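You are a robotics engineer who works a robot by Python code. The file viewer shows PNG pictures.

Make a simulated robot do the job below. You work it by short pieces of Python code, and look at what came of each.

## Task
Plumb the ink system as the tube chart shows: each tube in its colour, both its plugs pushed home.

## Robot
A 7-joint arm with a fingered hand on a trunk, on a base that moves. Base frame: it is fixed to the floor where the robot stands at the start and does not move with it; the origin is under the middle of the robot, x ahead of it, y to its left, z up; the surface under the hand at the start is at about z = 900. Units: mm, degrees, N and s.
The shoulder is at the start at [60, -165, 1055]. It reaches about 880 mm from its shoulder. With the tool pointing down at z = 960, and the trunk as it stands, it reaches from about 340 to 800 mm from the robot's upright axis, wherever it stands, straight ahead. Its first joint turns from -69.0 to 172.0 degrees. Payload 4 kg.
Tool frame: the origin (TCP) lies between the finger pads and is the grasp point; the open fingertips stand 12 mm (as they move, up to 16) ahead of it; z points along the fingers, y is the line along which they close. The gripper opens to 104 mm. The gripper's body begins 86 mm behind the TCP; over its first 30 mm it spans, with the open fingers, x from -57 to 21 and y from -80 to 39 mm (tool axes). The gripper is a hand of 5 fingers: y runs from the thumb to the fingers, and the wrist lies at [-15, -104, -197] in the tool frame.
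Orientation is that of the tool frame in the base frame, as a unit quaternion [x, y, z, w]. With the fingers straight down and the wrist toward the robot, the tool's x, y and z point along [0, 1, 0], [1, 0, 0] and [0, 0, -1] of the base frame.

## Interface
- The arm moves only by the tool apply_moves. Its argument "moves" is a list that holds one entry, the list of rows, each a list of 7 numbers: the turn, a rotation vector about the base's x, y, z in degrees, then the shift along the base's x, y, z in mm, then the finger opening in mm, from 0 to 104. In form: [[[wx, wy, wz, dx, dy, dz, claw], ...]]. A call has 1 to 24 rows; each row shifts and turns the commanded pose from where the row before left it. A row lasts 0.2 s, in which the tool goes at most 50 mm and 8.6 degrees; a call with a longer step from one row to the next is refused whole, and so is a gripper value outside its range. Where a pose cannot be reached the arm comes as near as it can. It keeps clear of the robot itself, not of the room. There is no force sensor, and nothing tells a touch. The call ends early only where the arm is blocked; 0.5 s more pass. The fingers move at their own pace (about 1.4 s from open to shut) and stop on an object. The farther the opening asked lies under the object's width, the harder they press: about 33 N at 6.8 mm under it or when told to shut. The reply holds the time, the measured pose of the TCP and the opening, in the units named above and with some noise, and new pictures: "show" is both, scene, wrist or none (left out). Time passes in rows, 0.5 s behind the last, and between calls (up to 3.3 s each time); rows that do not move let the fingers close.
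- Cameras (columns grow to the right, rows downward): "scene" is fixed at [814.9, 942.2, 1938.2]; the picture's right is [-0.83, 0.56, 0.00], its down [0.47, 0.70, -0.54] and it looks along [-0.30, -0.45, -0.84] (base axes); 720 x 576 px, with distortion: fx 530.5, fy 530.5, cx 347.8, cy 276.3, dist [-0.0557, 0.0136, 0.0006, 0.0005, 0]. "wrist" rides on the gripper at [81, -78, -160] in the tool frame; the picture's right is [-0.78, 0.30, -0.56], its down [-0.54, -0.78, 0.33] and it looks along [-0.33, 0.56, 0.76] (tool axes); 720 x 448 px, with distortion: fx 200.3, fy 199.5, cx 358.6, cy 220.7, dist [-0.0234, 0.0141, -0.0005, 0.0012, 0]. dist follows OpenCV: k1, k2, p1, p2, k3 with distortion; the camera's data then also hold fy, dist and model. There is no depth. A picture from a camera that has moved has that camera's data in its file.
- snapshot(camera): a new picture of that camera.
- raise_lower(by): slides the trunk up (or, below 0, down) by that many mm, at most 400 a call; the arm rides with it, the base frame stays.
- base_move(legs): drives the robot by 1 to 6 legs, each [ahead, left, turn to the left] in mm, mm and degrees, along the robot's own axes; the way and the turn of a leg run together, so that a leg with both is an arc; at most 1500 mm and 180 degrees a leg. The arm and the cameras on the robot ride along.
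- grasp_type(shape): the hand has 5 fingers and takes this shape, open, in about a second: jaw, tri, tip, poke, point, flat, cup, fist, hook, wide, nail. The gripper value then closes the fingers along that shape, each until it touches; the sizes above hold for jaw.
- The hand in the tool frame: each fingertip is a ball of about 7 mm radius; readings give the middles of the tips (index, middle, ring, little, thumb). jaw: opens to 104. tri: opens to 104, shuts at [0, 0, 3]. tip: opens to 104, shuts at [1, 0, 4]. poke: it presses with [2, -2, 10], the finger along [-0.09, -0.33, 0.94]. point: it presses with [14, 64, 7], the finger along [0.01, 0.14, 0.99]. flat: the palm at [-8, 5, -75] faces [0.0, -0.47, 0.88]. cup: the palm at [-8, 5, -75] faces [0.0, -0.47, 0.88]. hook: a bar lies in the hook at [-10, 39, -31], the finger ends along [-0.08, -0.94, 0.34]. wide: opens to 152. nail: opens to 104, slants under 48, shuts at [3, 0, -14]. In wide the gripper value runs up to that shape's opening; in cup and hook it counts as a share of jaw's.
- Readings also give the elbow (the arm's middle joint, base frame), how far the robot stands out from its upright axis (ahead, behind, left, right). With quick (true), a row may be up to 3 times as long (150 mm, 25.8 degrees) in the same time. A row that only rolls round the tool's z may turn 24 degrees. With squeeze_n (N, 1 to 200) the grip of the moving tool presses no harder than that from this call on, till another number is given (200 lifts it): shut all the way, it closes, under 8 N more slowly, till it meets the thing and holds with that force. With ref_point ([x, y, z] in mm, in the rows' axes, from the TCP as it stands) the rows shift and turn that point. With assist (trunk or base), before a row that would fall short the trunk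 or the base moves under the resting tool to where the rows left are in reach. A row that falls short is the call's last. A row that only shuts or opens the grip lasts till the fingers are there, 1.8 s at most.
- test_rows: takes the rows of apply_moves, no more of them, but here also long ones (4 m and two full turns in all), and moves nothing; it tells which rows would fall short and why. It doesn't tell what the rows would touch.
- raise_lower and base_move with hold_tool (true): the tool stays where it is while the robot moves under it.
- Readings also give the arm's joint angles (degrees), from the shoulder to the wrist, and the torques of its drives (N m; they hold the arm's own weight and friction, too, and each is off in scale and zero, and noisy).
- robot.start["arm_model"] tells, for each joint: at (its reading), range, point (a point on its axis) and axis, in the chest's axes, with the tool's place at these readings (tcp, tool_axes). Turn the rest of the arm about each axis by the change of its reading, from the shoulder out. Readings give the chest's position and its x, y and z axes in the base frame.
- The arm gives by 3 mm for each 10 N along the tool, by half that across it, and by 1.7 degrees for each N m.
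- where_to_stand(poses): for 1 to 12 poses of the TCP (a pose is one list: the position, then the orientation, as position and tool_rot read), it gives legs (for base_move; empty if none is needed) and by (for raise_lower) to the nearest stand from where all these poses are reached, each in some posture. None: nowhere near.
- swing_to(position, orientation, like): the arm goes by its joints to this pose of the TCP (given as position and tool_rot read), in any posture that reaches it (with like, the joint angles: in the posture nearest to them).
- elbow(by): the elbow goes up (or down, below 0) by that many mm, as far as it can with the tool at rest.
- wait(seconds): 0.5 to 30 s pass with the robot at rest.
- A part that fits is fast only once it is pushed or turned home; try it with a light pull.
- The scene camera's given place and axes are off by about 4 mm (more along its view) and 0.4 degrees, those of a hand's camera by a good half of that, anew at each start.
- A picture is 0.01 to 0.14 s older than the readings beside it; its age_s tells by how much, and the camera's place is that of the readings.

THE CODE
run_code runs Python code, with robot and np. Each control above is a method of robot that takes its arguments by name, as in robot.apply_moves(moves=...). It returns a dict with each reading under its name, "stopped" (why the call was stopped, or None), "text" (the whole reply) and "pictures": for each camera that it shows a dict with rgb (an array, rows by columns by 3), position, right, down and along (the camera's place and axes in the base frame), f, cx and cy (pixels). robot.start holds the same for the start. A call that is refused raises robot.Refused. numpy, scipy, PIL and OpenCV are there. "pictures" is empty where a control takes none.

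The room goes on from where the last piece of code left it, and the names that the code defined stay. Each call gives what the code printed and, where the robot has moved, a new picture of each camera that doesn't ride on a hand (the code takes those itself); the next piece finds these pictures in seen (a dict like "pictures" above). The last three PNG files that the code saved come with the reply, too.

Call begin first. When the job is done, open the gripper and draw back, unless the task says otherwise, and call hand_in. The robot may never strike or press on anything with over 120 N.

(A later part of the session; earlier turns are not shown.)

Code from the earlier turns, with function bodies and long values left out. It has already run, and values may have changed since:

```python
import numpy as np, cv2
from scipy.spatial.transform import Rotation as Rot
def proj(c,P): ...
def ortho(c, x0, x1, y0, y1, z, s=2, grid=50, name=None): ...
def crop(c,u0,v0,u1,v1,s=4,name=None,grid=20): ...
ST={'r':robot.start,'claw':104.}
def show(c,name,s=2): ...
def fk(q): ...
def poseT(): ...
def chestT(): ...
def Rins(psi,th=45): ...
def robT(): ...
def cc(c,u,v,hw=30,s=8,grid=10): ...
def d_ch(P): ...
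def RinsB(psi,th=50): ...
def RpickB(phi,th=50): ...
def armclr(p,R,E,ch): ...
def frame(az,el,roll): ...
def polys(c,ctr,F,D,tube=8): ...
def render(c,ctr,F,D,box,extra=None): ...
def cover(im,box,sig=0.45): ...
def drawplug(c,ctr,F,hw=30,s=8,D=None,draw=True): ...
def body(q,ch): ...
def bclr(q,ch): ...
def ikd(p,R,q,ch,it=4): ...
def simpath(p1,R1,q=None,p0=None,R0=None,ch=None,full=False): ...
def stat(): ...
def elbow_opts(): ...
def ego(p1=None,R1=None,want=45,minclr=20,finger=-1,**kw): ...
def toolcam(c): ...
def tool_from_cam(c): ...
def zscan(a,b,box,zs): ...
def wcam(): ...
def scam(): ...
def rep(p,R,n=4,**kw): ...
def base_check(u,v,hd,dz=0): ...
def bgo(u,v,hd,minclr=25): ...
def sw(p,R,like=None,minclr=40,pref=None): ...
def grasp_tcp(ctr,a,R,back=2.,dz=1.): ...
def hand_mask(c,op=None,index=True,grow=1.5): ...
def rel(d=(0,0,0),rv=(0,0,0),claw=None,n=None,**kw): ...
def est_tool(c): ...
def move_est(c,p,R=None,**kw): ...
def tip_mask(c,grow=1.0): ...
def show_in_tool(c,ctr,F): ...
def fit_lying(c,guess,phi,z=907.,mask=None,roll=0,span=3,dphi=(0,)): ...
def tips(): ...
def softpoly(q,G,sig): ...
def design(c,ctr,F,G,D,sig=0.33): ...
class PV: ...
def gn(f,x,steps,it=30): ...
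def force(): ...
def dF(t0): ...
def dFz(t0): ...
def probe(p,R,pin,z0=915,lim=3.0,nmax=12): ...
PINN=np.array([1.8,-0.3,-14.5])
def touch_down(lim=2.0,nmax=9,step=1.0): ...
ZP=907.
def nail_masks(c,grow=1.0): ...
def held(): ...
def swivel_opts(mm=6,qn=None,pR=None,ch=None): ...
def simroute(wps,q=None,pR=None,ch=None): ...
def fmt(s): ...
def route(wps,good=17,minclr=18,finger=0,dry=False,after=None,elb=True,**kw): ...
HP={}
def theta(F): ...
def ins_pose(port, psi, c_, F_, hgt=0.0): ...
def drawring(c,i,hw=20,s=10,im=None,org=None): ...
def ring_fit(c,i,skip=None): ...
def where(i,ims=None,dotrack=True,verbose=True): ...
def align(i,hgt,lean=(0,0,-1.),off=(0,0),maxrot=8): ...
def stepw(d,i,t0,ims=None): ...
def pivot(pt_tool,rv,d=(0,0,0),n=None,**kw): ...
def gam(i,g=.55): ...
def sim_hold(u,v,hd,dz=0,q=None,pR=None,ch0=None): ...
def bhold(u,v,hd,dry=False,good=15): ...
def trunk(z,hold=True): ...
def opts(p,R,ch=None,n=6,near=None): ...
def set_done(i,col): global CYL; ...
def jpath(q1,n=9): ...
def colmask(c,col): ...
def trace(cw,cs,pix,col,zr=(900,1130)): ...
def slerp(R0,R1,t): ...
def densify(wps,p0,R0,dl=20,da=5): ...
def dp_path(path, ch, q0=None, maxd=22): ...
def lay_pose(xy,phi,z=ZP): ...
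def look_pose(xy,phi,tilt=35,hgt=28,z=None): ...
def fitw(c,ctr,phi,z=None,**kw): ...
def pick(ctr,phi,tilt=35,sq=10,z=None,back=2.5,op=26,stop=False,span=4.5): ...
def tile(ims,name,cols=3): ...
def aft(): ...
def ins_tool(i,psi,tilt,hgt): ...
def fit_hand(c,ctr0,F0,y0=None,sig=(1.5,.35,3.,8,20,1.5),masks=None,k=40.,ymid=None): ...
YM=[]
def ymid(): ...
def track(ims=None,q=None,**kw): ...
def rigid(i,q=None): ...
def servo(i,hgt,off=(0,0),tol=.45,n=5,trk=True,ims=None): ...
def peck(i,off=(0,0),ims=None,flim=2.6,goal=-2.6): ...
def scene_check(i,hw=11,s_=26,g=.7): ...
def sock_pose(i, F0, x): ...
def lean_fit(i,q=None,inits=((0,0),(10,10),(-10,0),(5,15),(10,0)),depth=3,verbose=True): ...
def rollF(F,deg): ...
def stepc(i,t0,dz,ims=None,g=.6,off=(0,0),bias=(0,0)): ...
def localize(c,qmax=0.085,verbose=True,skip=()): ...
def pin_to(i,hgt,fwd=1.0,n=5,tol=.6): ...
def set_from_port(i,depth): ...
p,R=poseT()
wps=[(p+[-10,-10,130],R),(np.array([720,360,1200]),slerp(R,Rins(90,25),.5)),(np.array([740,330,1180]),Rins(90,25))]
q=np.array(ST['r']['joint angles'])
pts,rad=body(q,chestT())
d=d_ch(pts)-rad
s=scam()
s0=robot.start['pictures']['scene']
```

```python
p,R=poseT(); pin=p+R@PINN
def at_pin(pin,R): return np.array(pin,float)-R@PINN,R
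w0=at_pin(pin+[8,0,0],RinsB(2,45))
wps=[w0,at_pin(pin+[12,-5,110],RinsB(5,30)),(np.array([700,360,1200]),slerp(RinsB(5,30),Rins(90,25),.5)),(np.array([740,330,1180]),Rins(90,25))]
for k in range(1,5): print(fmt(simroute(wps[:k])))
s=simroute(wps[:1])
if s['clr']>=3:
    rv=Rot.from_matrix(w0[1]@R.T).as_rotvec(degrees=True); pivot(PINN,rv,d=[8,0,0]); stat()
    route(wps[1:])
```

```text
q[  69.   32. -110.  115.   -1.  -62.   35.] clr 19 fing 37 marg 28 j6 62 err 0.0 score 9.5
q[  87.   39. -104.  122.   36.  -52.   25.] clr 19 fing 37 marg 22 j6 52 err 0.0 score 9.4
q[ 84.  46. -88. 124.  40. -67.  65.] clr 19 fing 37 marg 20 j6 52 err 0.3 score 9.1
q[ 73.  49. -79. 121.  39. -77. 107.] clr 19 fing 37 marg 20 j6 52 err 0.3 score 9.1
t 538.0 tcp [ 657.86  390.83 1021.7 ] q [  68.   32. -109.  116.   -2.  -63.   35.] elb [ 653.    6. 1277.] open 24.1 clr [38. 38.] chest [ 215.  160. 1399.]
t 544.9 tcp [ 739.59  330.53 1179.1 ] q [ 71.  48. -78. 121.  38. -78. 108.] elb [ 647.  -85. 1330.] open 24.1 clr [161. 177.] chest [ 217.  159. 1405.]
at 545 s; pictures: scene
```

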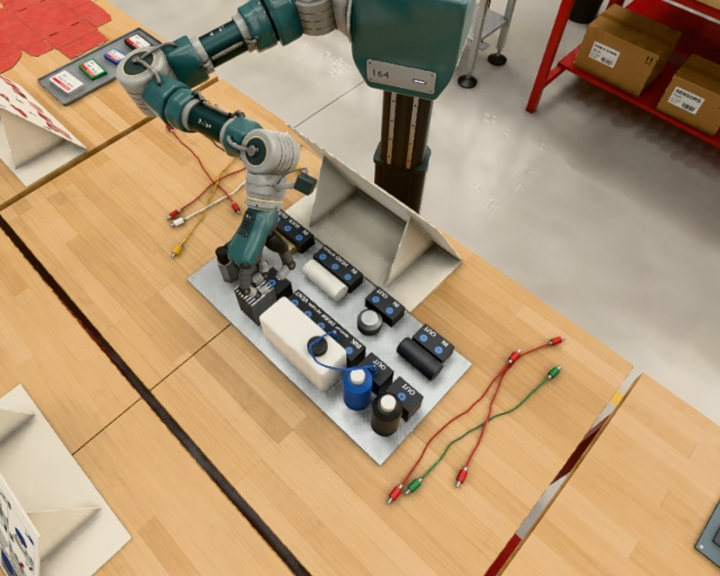

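```python
bgo(208,-160,-20); stat()
R=Rins(70,20)
wps=[(np.array([600,-230,1090]),R)]
route(wps)
c=wcam(); show(c,'a.png'); print(c['position'],c['along'])
ortho(c,240,820,-520,30,903,2.2,50,'b.png')
```

```text
base [ 213.7 -161.7  -18.7]
t 550.0 tcp [ 708.07 -401.76 1179.  ] q [ 71.  48. -78. 121.  38. -78. 108.] elb [ 350. -638. 1332.] open 24.1 clr [346. 285.] chest [ 213. -163. 1404.]
t 551.8 tcp [ 598.13 -229.08 1088.3 ] q [ 61.  34. -92. 134.  19. -83. 108.] elb [ 400. -577. 1261.] open 24.1 clr [225. 195.] chest [ 213. -162. 1405.]
[ 533.87 -181.86 1261.19] [ 0.51 -0.24 -0.83]
at 552 s; pictures: scene, a.png, b.png
```

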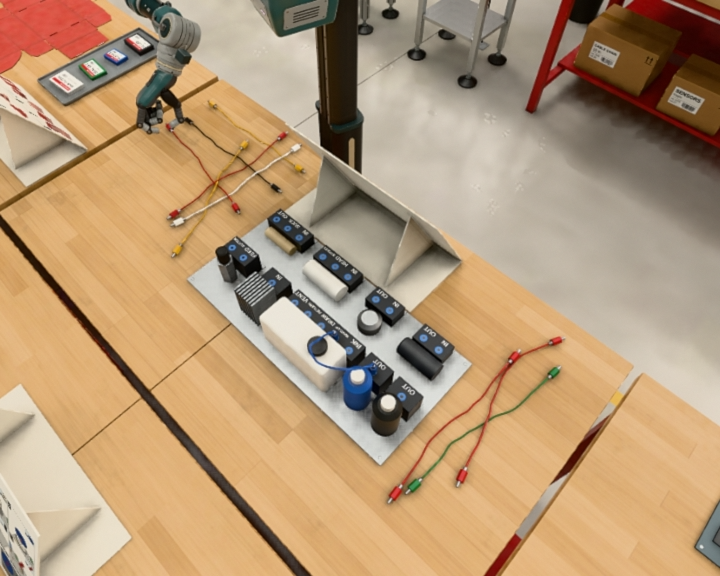

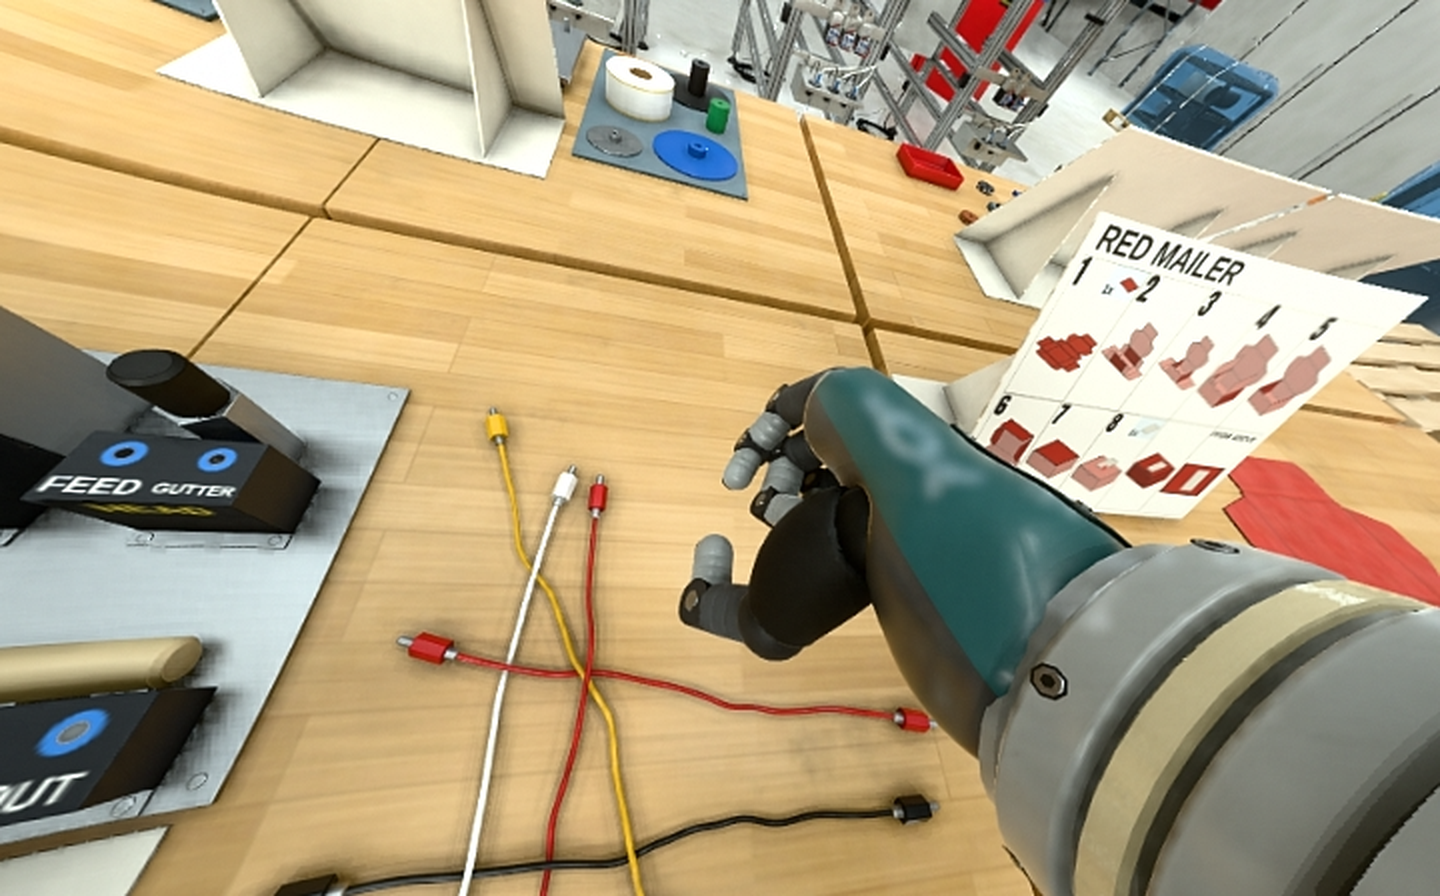

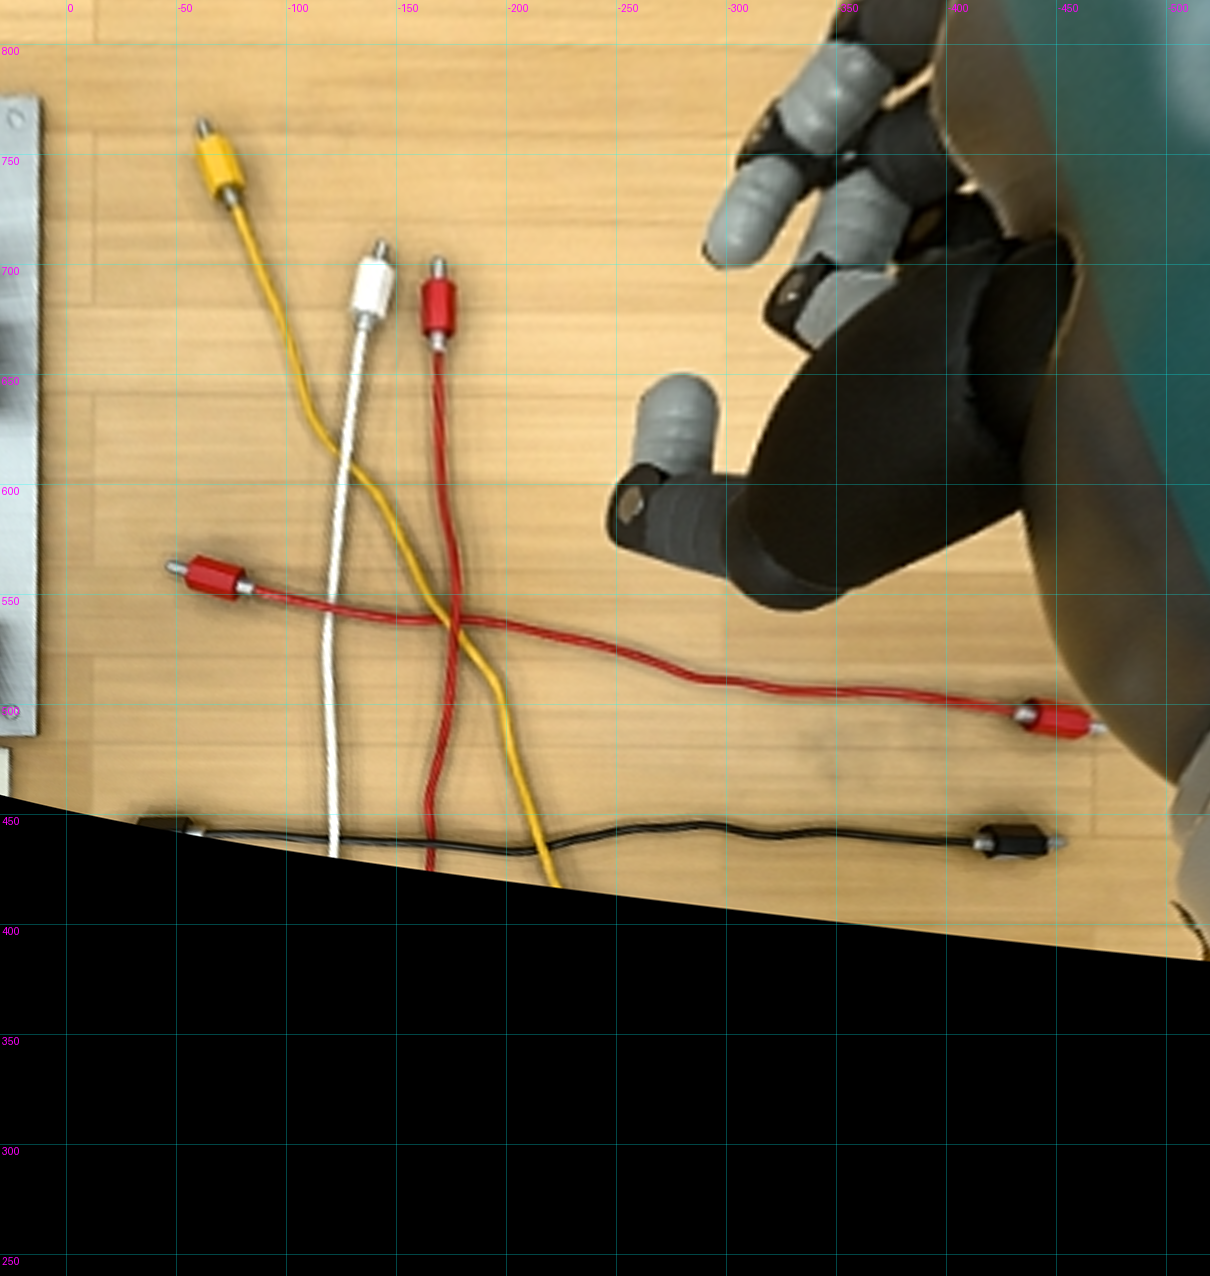

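```python
c1=c
R=Rins(110,30)
route([(np.array([500,-215,1000]),R)])
c=wcam(); print(c['position'],c['along'])
a=ortho(c,250,600,-300,20,903,3,50,'b.png')
ims=[]
for P_ in ((438,-121),(436,-166),(435,-217),(545,-120),(538,-175),(612,-127)):
    for cam in (c1,c):
        uv=proj(cam,np.r_[P_,904]); 
        if 10<uv[0]<710 and 10<uv[1]<438: ims.append(cc(cam,uv[0],uv[1],16,9))
tile(ims,'a.png',6)
```

```text
t 554.0 tcp [ 502.14 -215.42 1002.4 ] q [  61.   49. -111.  127.   20.  -29.   80.] elb [ 331. -628. 1284.] open 24.1 clr [164. 109.] chest [ 212. -163. 1405.]
[ 432.42 -249.47 1175.71] [ 0.5   0.27 -0.82]
at 554 s; pictures: scene, b.png, a.png
```

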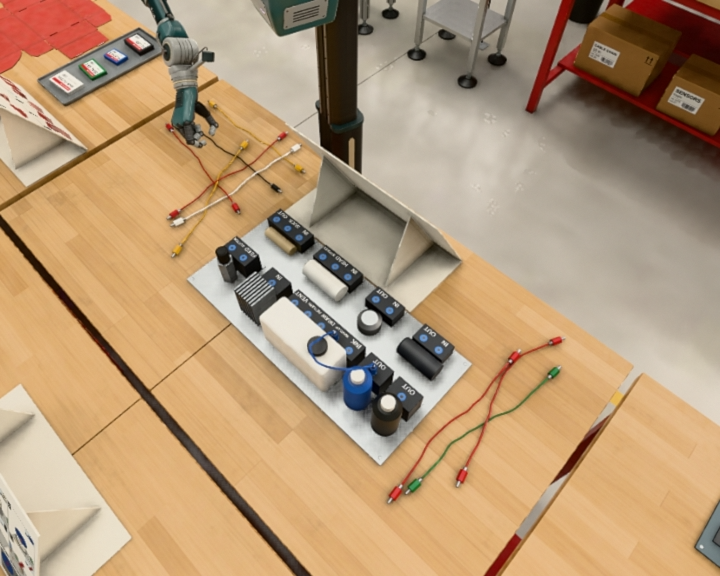

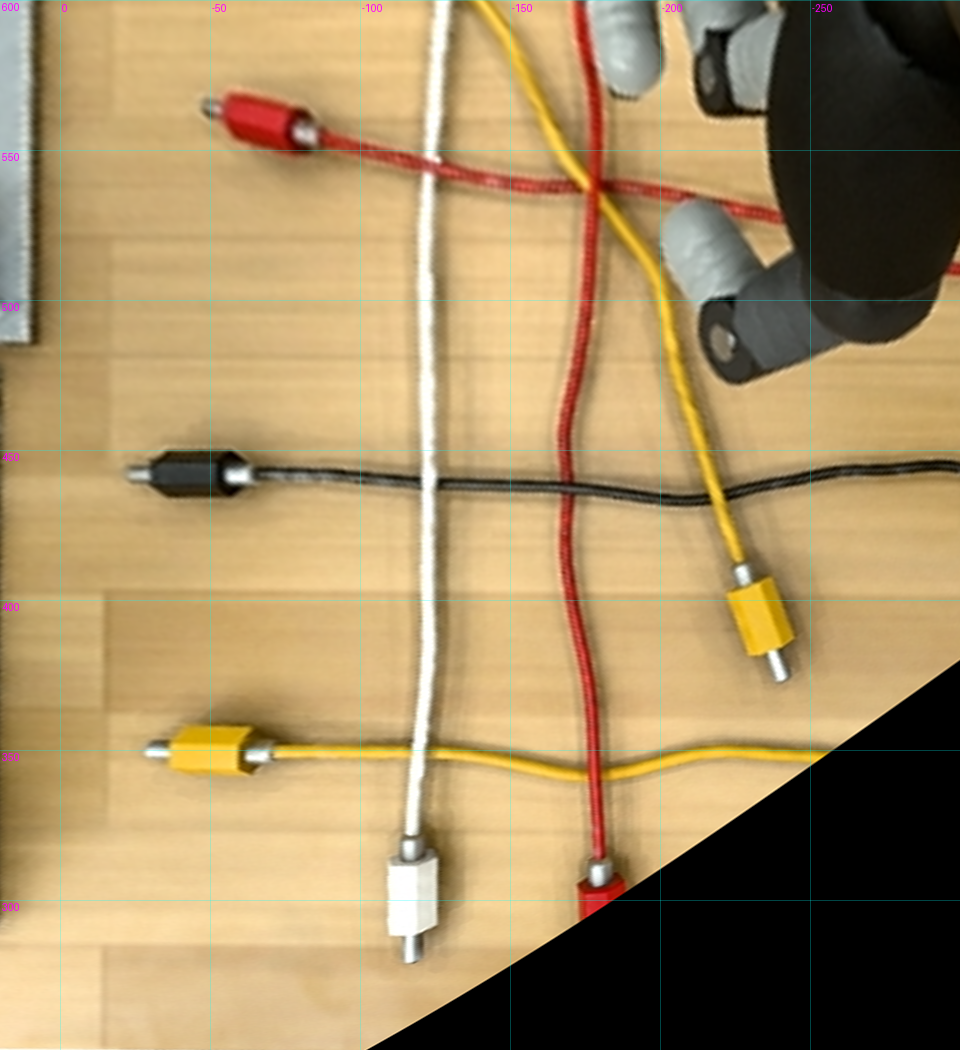

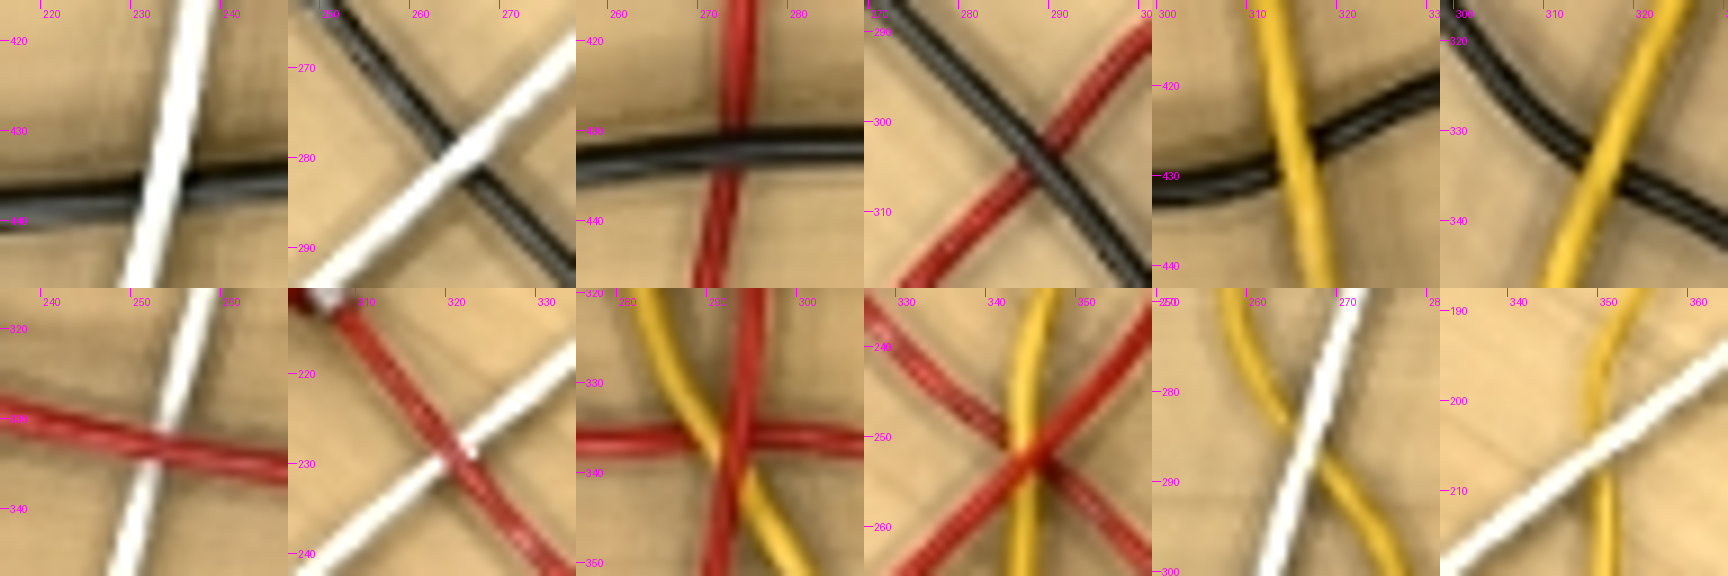

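```python
rel(claw=40)
ok=route([look_pose((442,-44),90)])
if ok:
    YM.clear(); print(pick(np.array([442,-44,ZP]),90,stop=True))
```

```text
t 557.1 tcp [429.6  -45.36 923.3 ] q [ 16.  25. -98. 116. -25. -54. 103.] elb [ 253. -478. 1100.] open 40.4 clr [78. 28.] chest [ 211. -160. 1404.]
fit1 [440.76 -47.87  89.61   1.34] 7.9
fit2 [439.85 -47.35  89.57   3.62] 7.8
False
at 559 s; pictures: scene, pk.png
```

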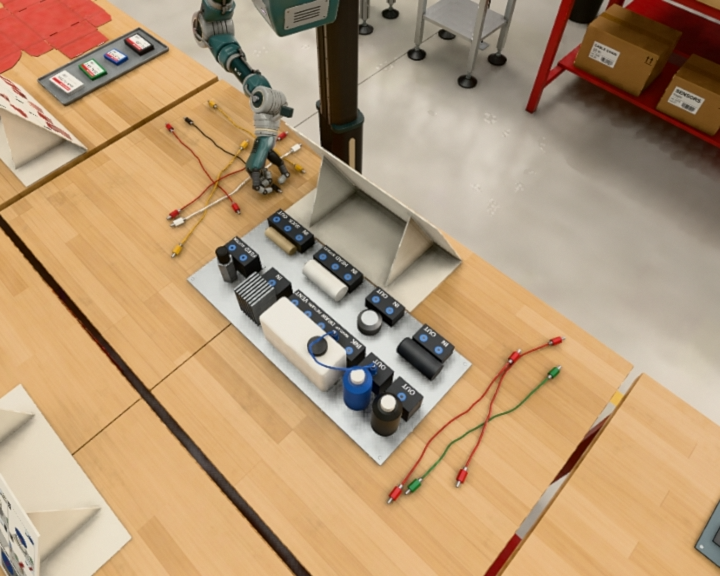

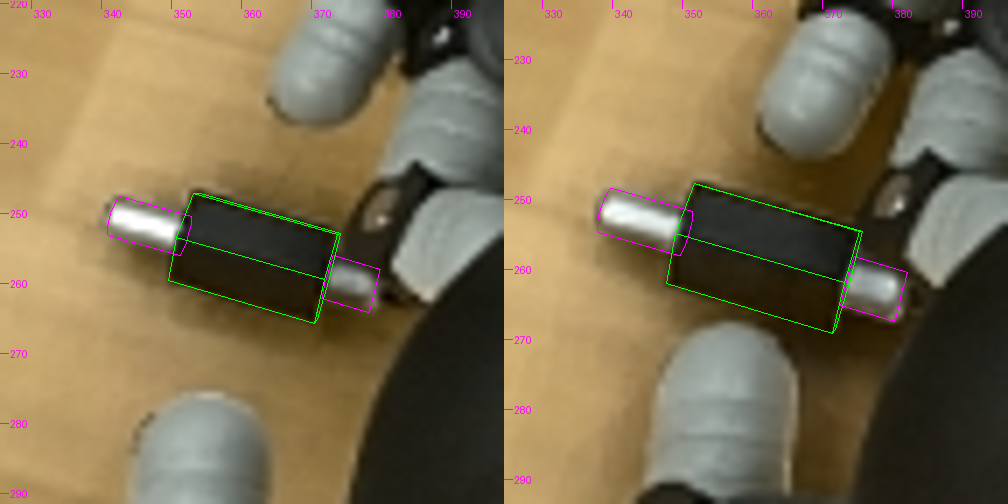

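```python
YM.clear(); print(pick(*HP['last'],back=4))
```

```text
fit1 [439.88 -47.35  89.64   3.72] 7.9
fit2 [440.43 -47.16  89.79   1.92] 8.0
touch [ 0.3 -0.2  0.4  0.3  1.2  3.7] pin [440.93 -51.53 908.27]
fit3 [440.17 -48.64  85.29   2.11] 8.3 in tool [  3.76  -0.72 -11.62]
(8.3, [3.5, 9.0, -14.1], [3.1, -13.9, -16.2])
closed [  5.03  -2.4  -11.56] [ 0.82 -0.    0.58] theta 54.8 [  1.09  -0.03  -0.67 -17.93  -0.06  -4.68] 7.8
(8.0, [3.2, 9.5, -13.4], [3.0, -14.6, -13.5])
  hand c [  4.87  -2.53 -11.37] y [2.38 3.01 1.55] theta 57.8 tip [23.47 -1.97  0.37] res 8.3 open 8.0 ym -2.55
True
at 570 s; pictures: scene, pk.png
```

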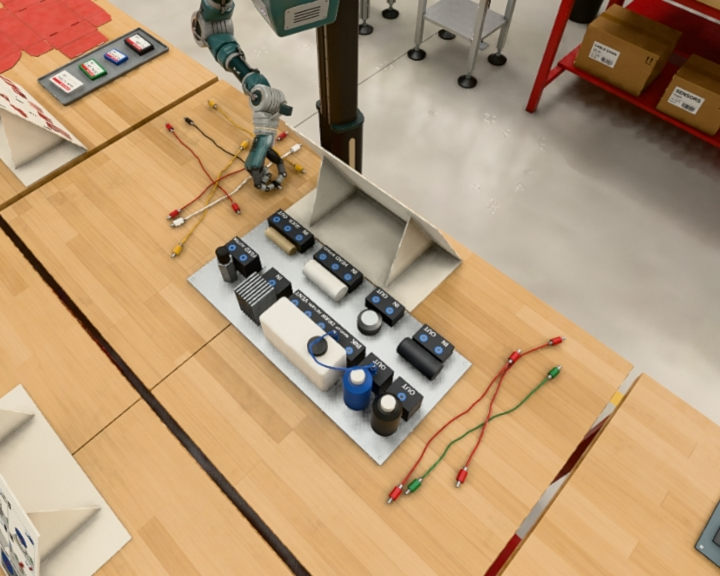

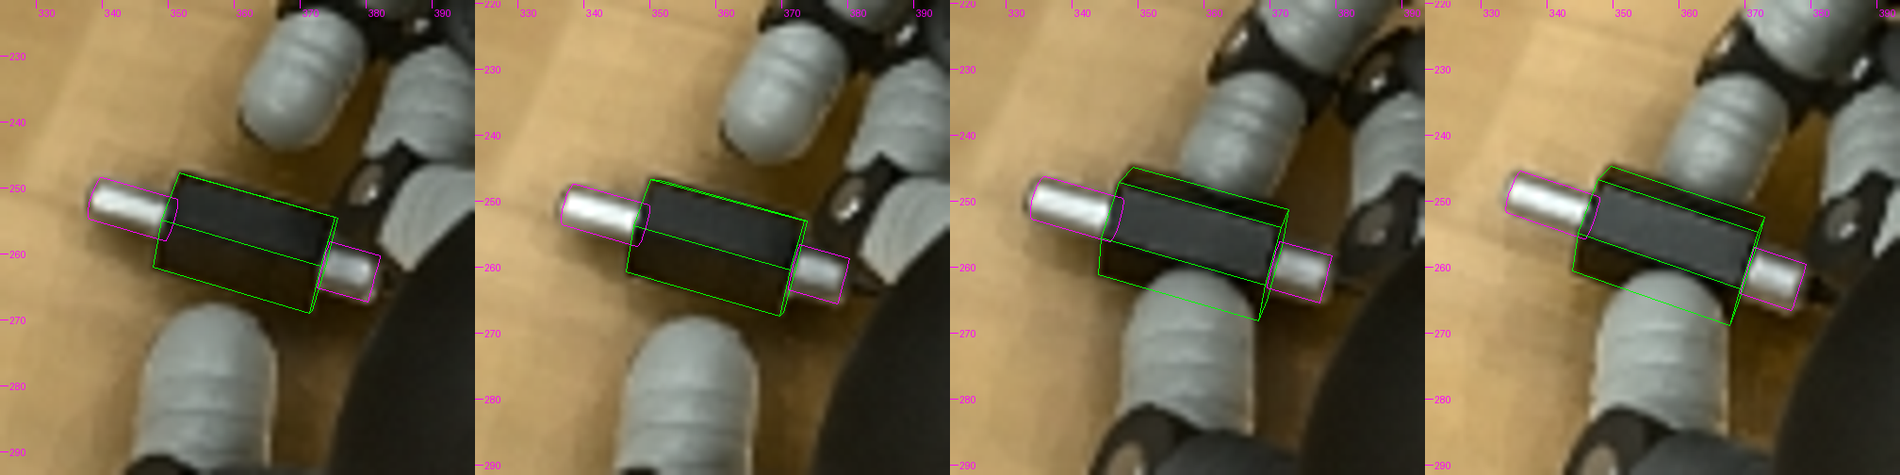

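```python
def sview(u0=150,v0=80,u1=330,v1=270,s=4):
    return crop(scam(),u0,v0,u1,v1,s)
ims=[sview()]
rel([0,-10,50],n=7); ims.append(sview()); rel([0,-25,60],n=7); ims.append(sview()); print(tips())
tile(ims,'a.png',3); show(wcam(),'b.png')
```

```text
(8.2, [3.2, 9.5, -13.4], [1.1, -16.3, -14.2])
at 575 s; pictures: scene, a.png, b.png
```

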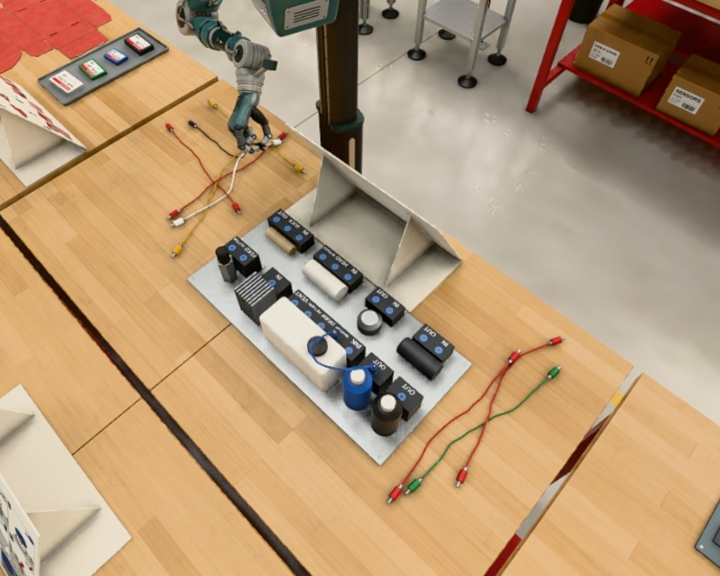

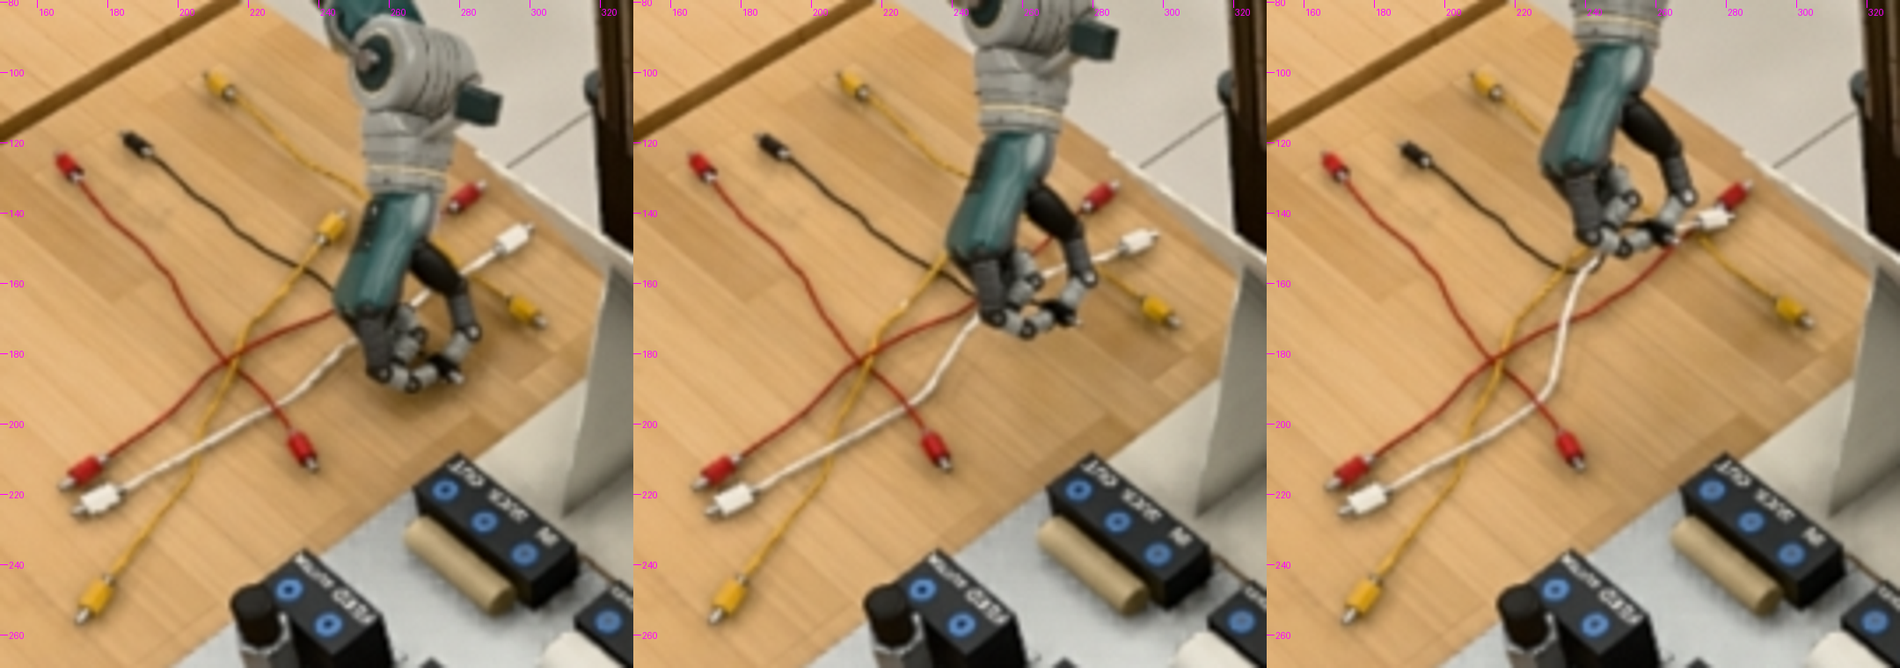

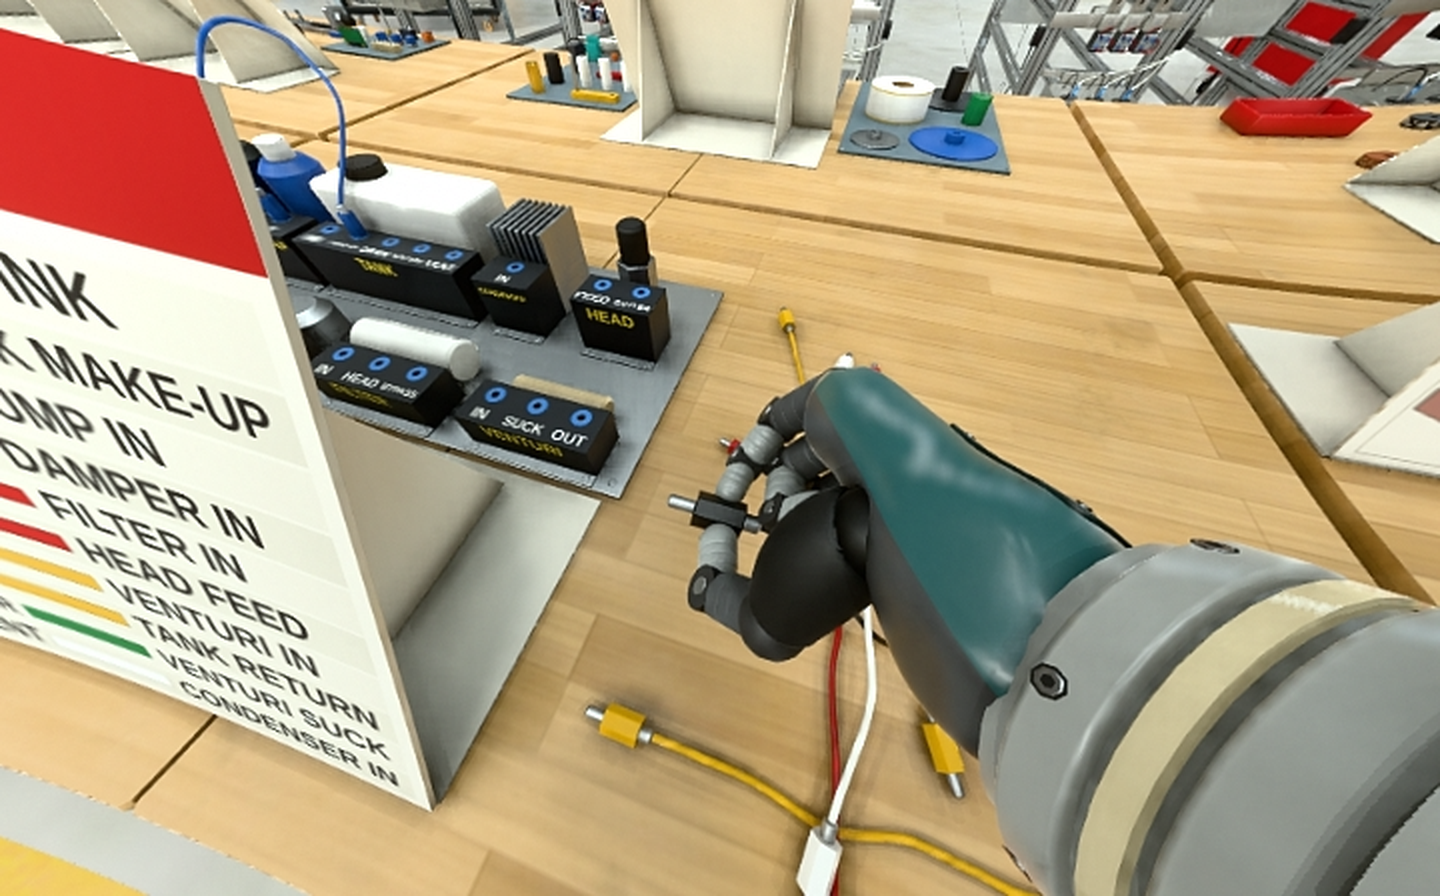

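```python
ims=[]
p,R=poseT()
s=route([(p+[40,0,330],R)],dry=True)
for k in range(3):
    p,R=poseT()
    if not route([(p+[12,0,55],R)],step=8): break
    ims.append(sview(150,60,330,250)); print(tips())
tile(ims,'a.png',3); show(wcam(),'b.png')
```

```text
0 q[ 27.  24. -89. 141.  -3. -78.  92.] clr 96 fing 148 marg 3 j6 70 err 15.5 score -100.0
t 577.6 tcp [ 455.68  -80.63 1072.  ] q [ 28.  26. -92. 140.  -6. -76.  94.] elb [ 310. -507. 1125.] open 8.2 clr [103. 177.] chest [ 212. -160. 1406.]
(8.2, [3.2, 9.5, -13.4], [2.5, -13.8, -15.1])
ROUTE NOT OK 0 0 q[ 29.  23. -87. 140.   1. -79.  91.] clr 98 fing 187 marg 4 j6 79 err 15.0 score -100.0
at 578 s; pictures: scene, a.png, b.png
```

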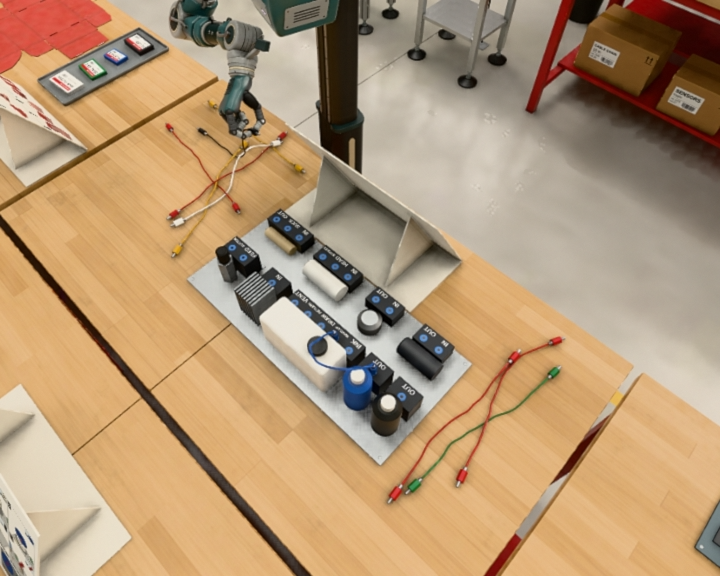

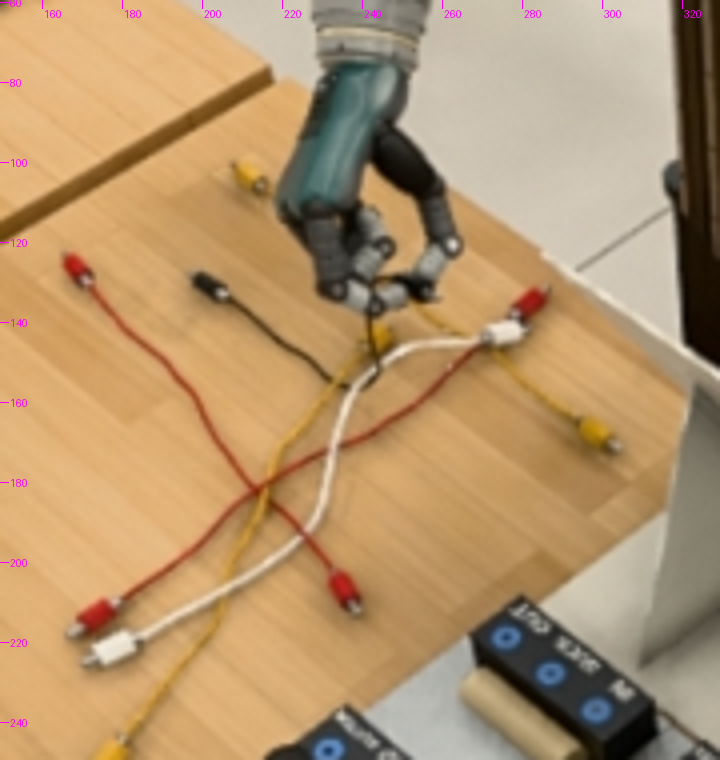

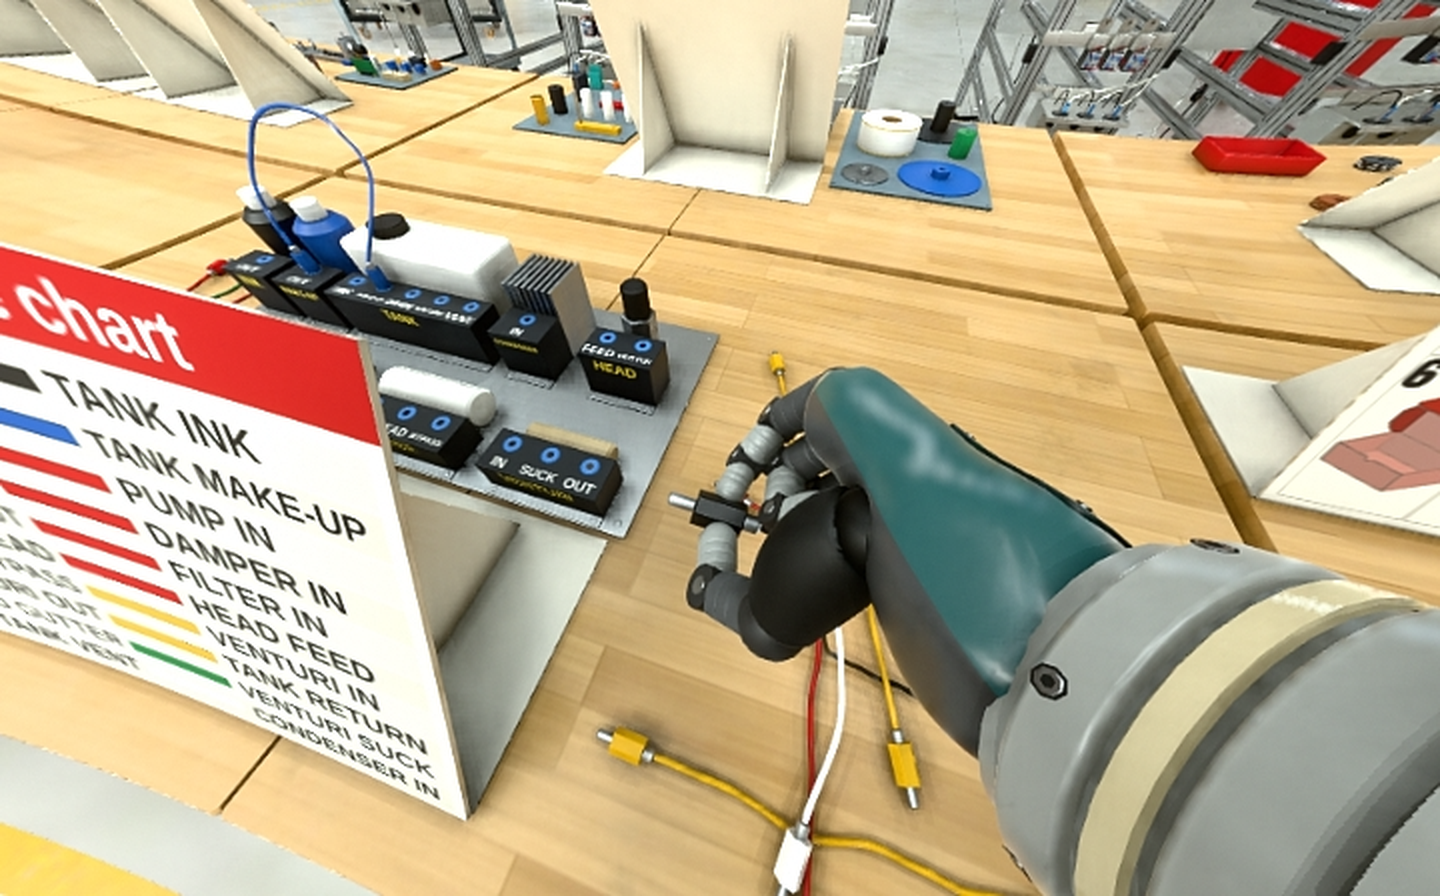

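```python
ims=[]
if bhold(50,-150,-10):
  for k in range(4):
    p,R=poseT()
    if not route([(p+[0,0,50],R)],step=8): break
    ims.append(sview(170,40,330,230,3)); print(tips())
  tile(ims,'a.png',4); show(wcam(),'b.png')
```

```text
hold sim 0 q[ 40.  30. -76. 124.  17. -62.  91.] clr 102 fing 0 marg 2 j6 62 err 6.9 score -3.4
at 578 s; pictures: none, as the robot has not moved
```

```python
ims=[]
print(robT())
bhold(50,-160,-19,dry=True); bhold(50,-110,-19,dry=True); bhold(100,-130,-25,dry=True)
```

```text
(np.float64(213.8043682843533), np.float64(-161.9646322581835), -18.700000000000003)
hold sim 0 q[ 43.  20. -80. 118.  19. -62.  87.] clr 105 fing 0 marg 3 j6 62 err 0.0 score 5.1
hold sim 0 q[ 45.  28. -80. 121.  23. -56.  86.] clr 105 fing 0 marg 3 j6 56 err 0.0 score 5.1
hold sim 0 q[ 42.  23. -84. 126.  18. -62.  86.] clr 105 fing 0 marg 3 j6 62 err 0.3 score 4.9
at 578 s; pictures: none, as the robot has not moved
```

```python
ims=[]
if bhold(50,-150,-19):
  for k in range(4):
    p,R=poseT()
    if not route([(p+[0,0,50],R)],step=8): break
    ims.append(sview(170,40,330,230,3)); print(tips())
  tile(ims,'a.png',4); show(wcam(),'b.png')
```

```text
base [  47.5 -146.2  -18.7] tool moved [-0.49  0.11 -0.1 ]
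t 581.8 tcp [ 455.2   -80.52 1071.9 ] q [ 44.  22. -80. 119.  20. -61.  88.] elb [ 231. -496. 1176.] open 8.2 clr [102. 178.] chest [  49. -149. 1406.]
t 584.5 tcp [ 455.99  -81.1  1120.5 ] q [ 48.  21. -77. 124.  25. -68.  88.] elb [ 249. -496. 1192.] open 8.2 clr [101. 218.] chest [  48. -148. 1405.]
(8.2, [3.2, 9.5, -13.4], [2.5, -13.8, -15.1])
t 587.2 tcp [ 455.67  -80.21 1170.7 ] q [ 53.  19. -73. 127.  31. -74.  89.] elb [ 274. -495. 1212.] open 7.8 clr [100. 261.] chest [  50. -148. 1404.]
(7.8, [3.3, 9.5, -13.9], [1.3, -15.0, -14.1])
t 589.5 tcp [ 455.77  -78.8  1220.8 ] q [ 59.  16. -69. 128.  38. -80.  90.] elb [ 296. -489. 1238.] open 8.4 clr [118. 306.] chest [  50. -148. 1405.]
(8.4, [3.8, 9.4, -14.6], [1.6, -14.2, -13.6])
t 591.4 tcp [ 455.37  -81.58 1270.6 ] q [ 64.  14. -64. 129.  45. -85.  91.] elb [ 317. -483. 1268.] open 8.4 clr [152. 353.] chest [  50. -147. 1405.]
(8.4, [3.8, 9.4, -14.6], [1.6, -14.2, -13.6])
at 593 s; pictures: scene, a.png, b.png
```

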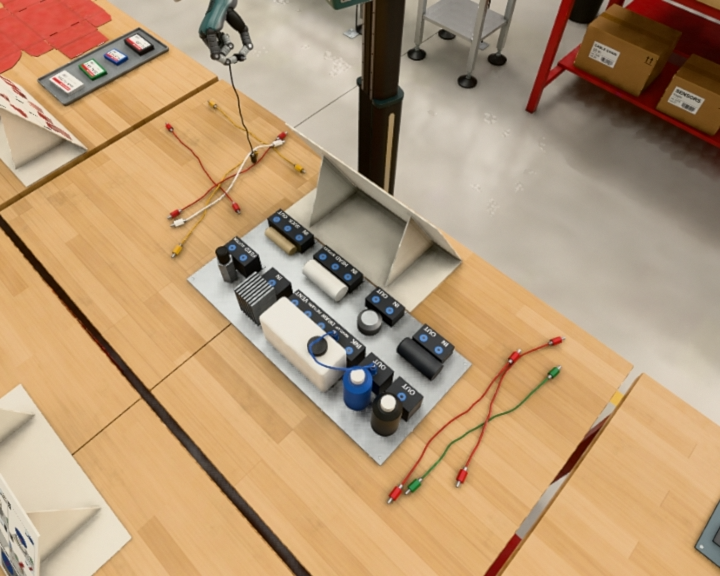

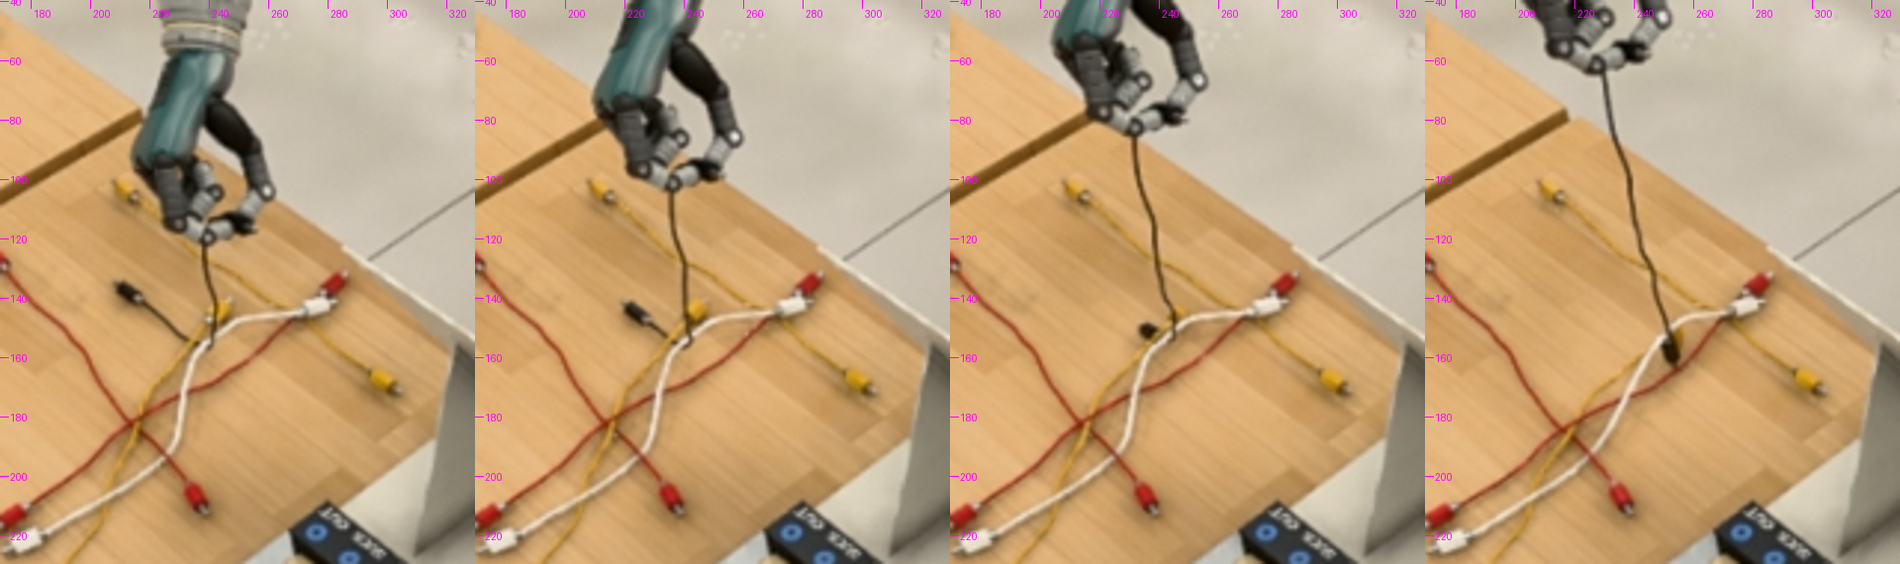

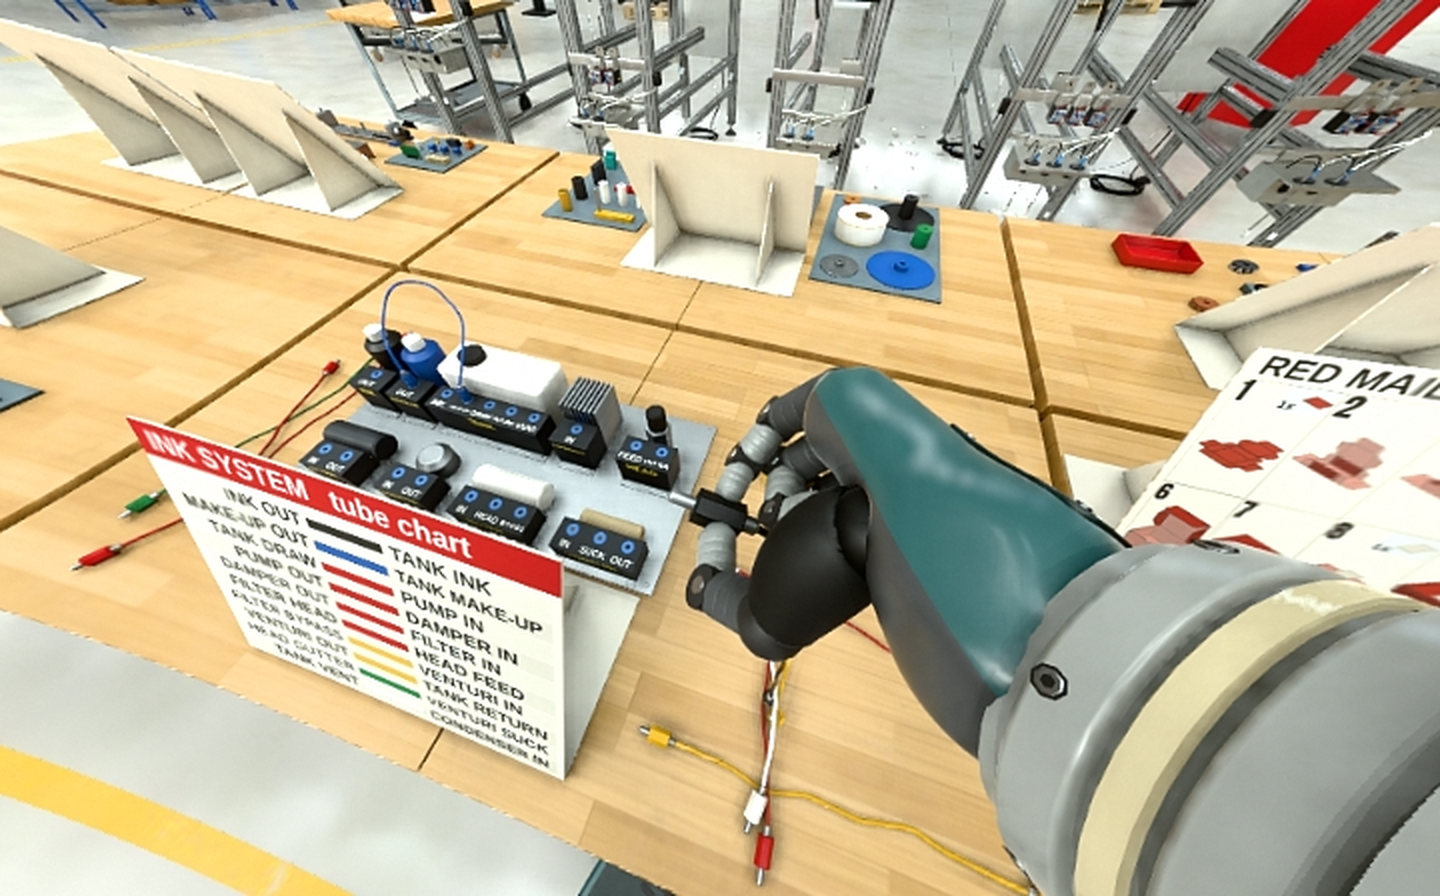

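```python
p,R=poseT(); route([(p+[15,0,40],R)],step=10)
q=wcam(); ims=[]; ym=ymid()
for p0 in (8,18,28):
    c_,F_,y,rs=fit_hand(q,HP['c0'],HP['F0'],np.array([0,0,0,0,p0,2.]),ymid=ym,sig=(3,.35,3.,8,30,3)); print(c_,y,theta(F_),c_+22*F_[:,0],rs)
    ims.append(gam(drawplug(toolcam(q),c_,F_),.7))
tile(ims,'a.png',4); print(tips())
```

```text
t 595.0 tcp [ 470.04  -80.48 1311.7 ] q [ 69.  12. -60. 125.  51. -87.  91.] elb [ 336. -474. 1297.] open 8.4 clr [185. 391.] chest [  50. -149. 1407.]
[  5.46  -2.63 -12.4 ] [-0.14 -0.23 -0.93 -6.73 18.35 -2.78] 72.95885667924806 [26.46 -3.72 -5.96] 12.203383713910167
[  5.46  -2.63 -12.42] [-0.15 -0.23 -0.94 -6.74 18.31 -2.78] 72.91960481273684 [26.46 -3.72 -5.96] 12.204658479728332
[  5.47  -2.62 -12.44] [-0.15 -0.22 -0.97 -6.8  18.17 -2.76] 72.77983459237618 [26.46 -3.7  -5.94] 12.25572631825678
(8.4, [3.8, 9.4, -14.6], [1.8, -14.6, -14.7])
at 595 s; pictures: scene, a.png
```

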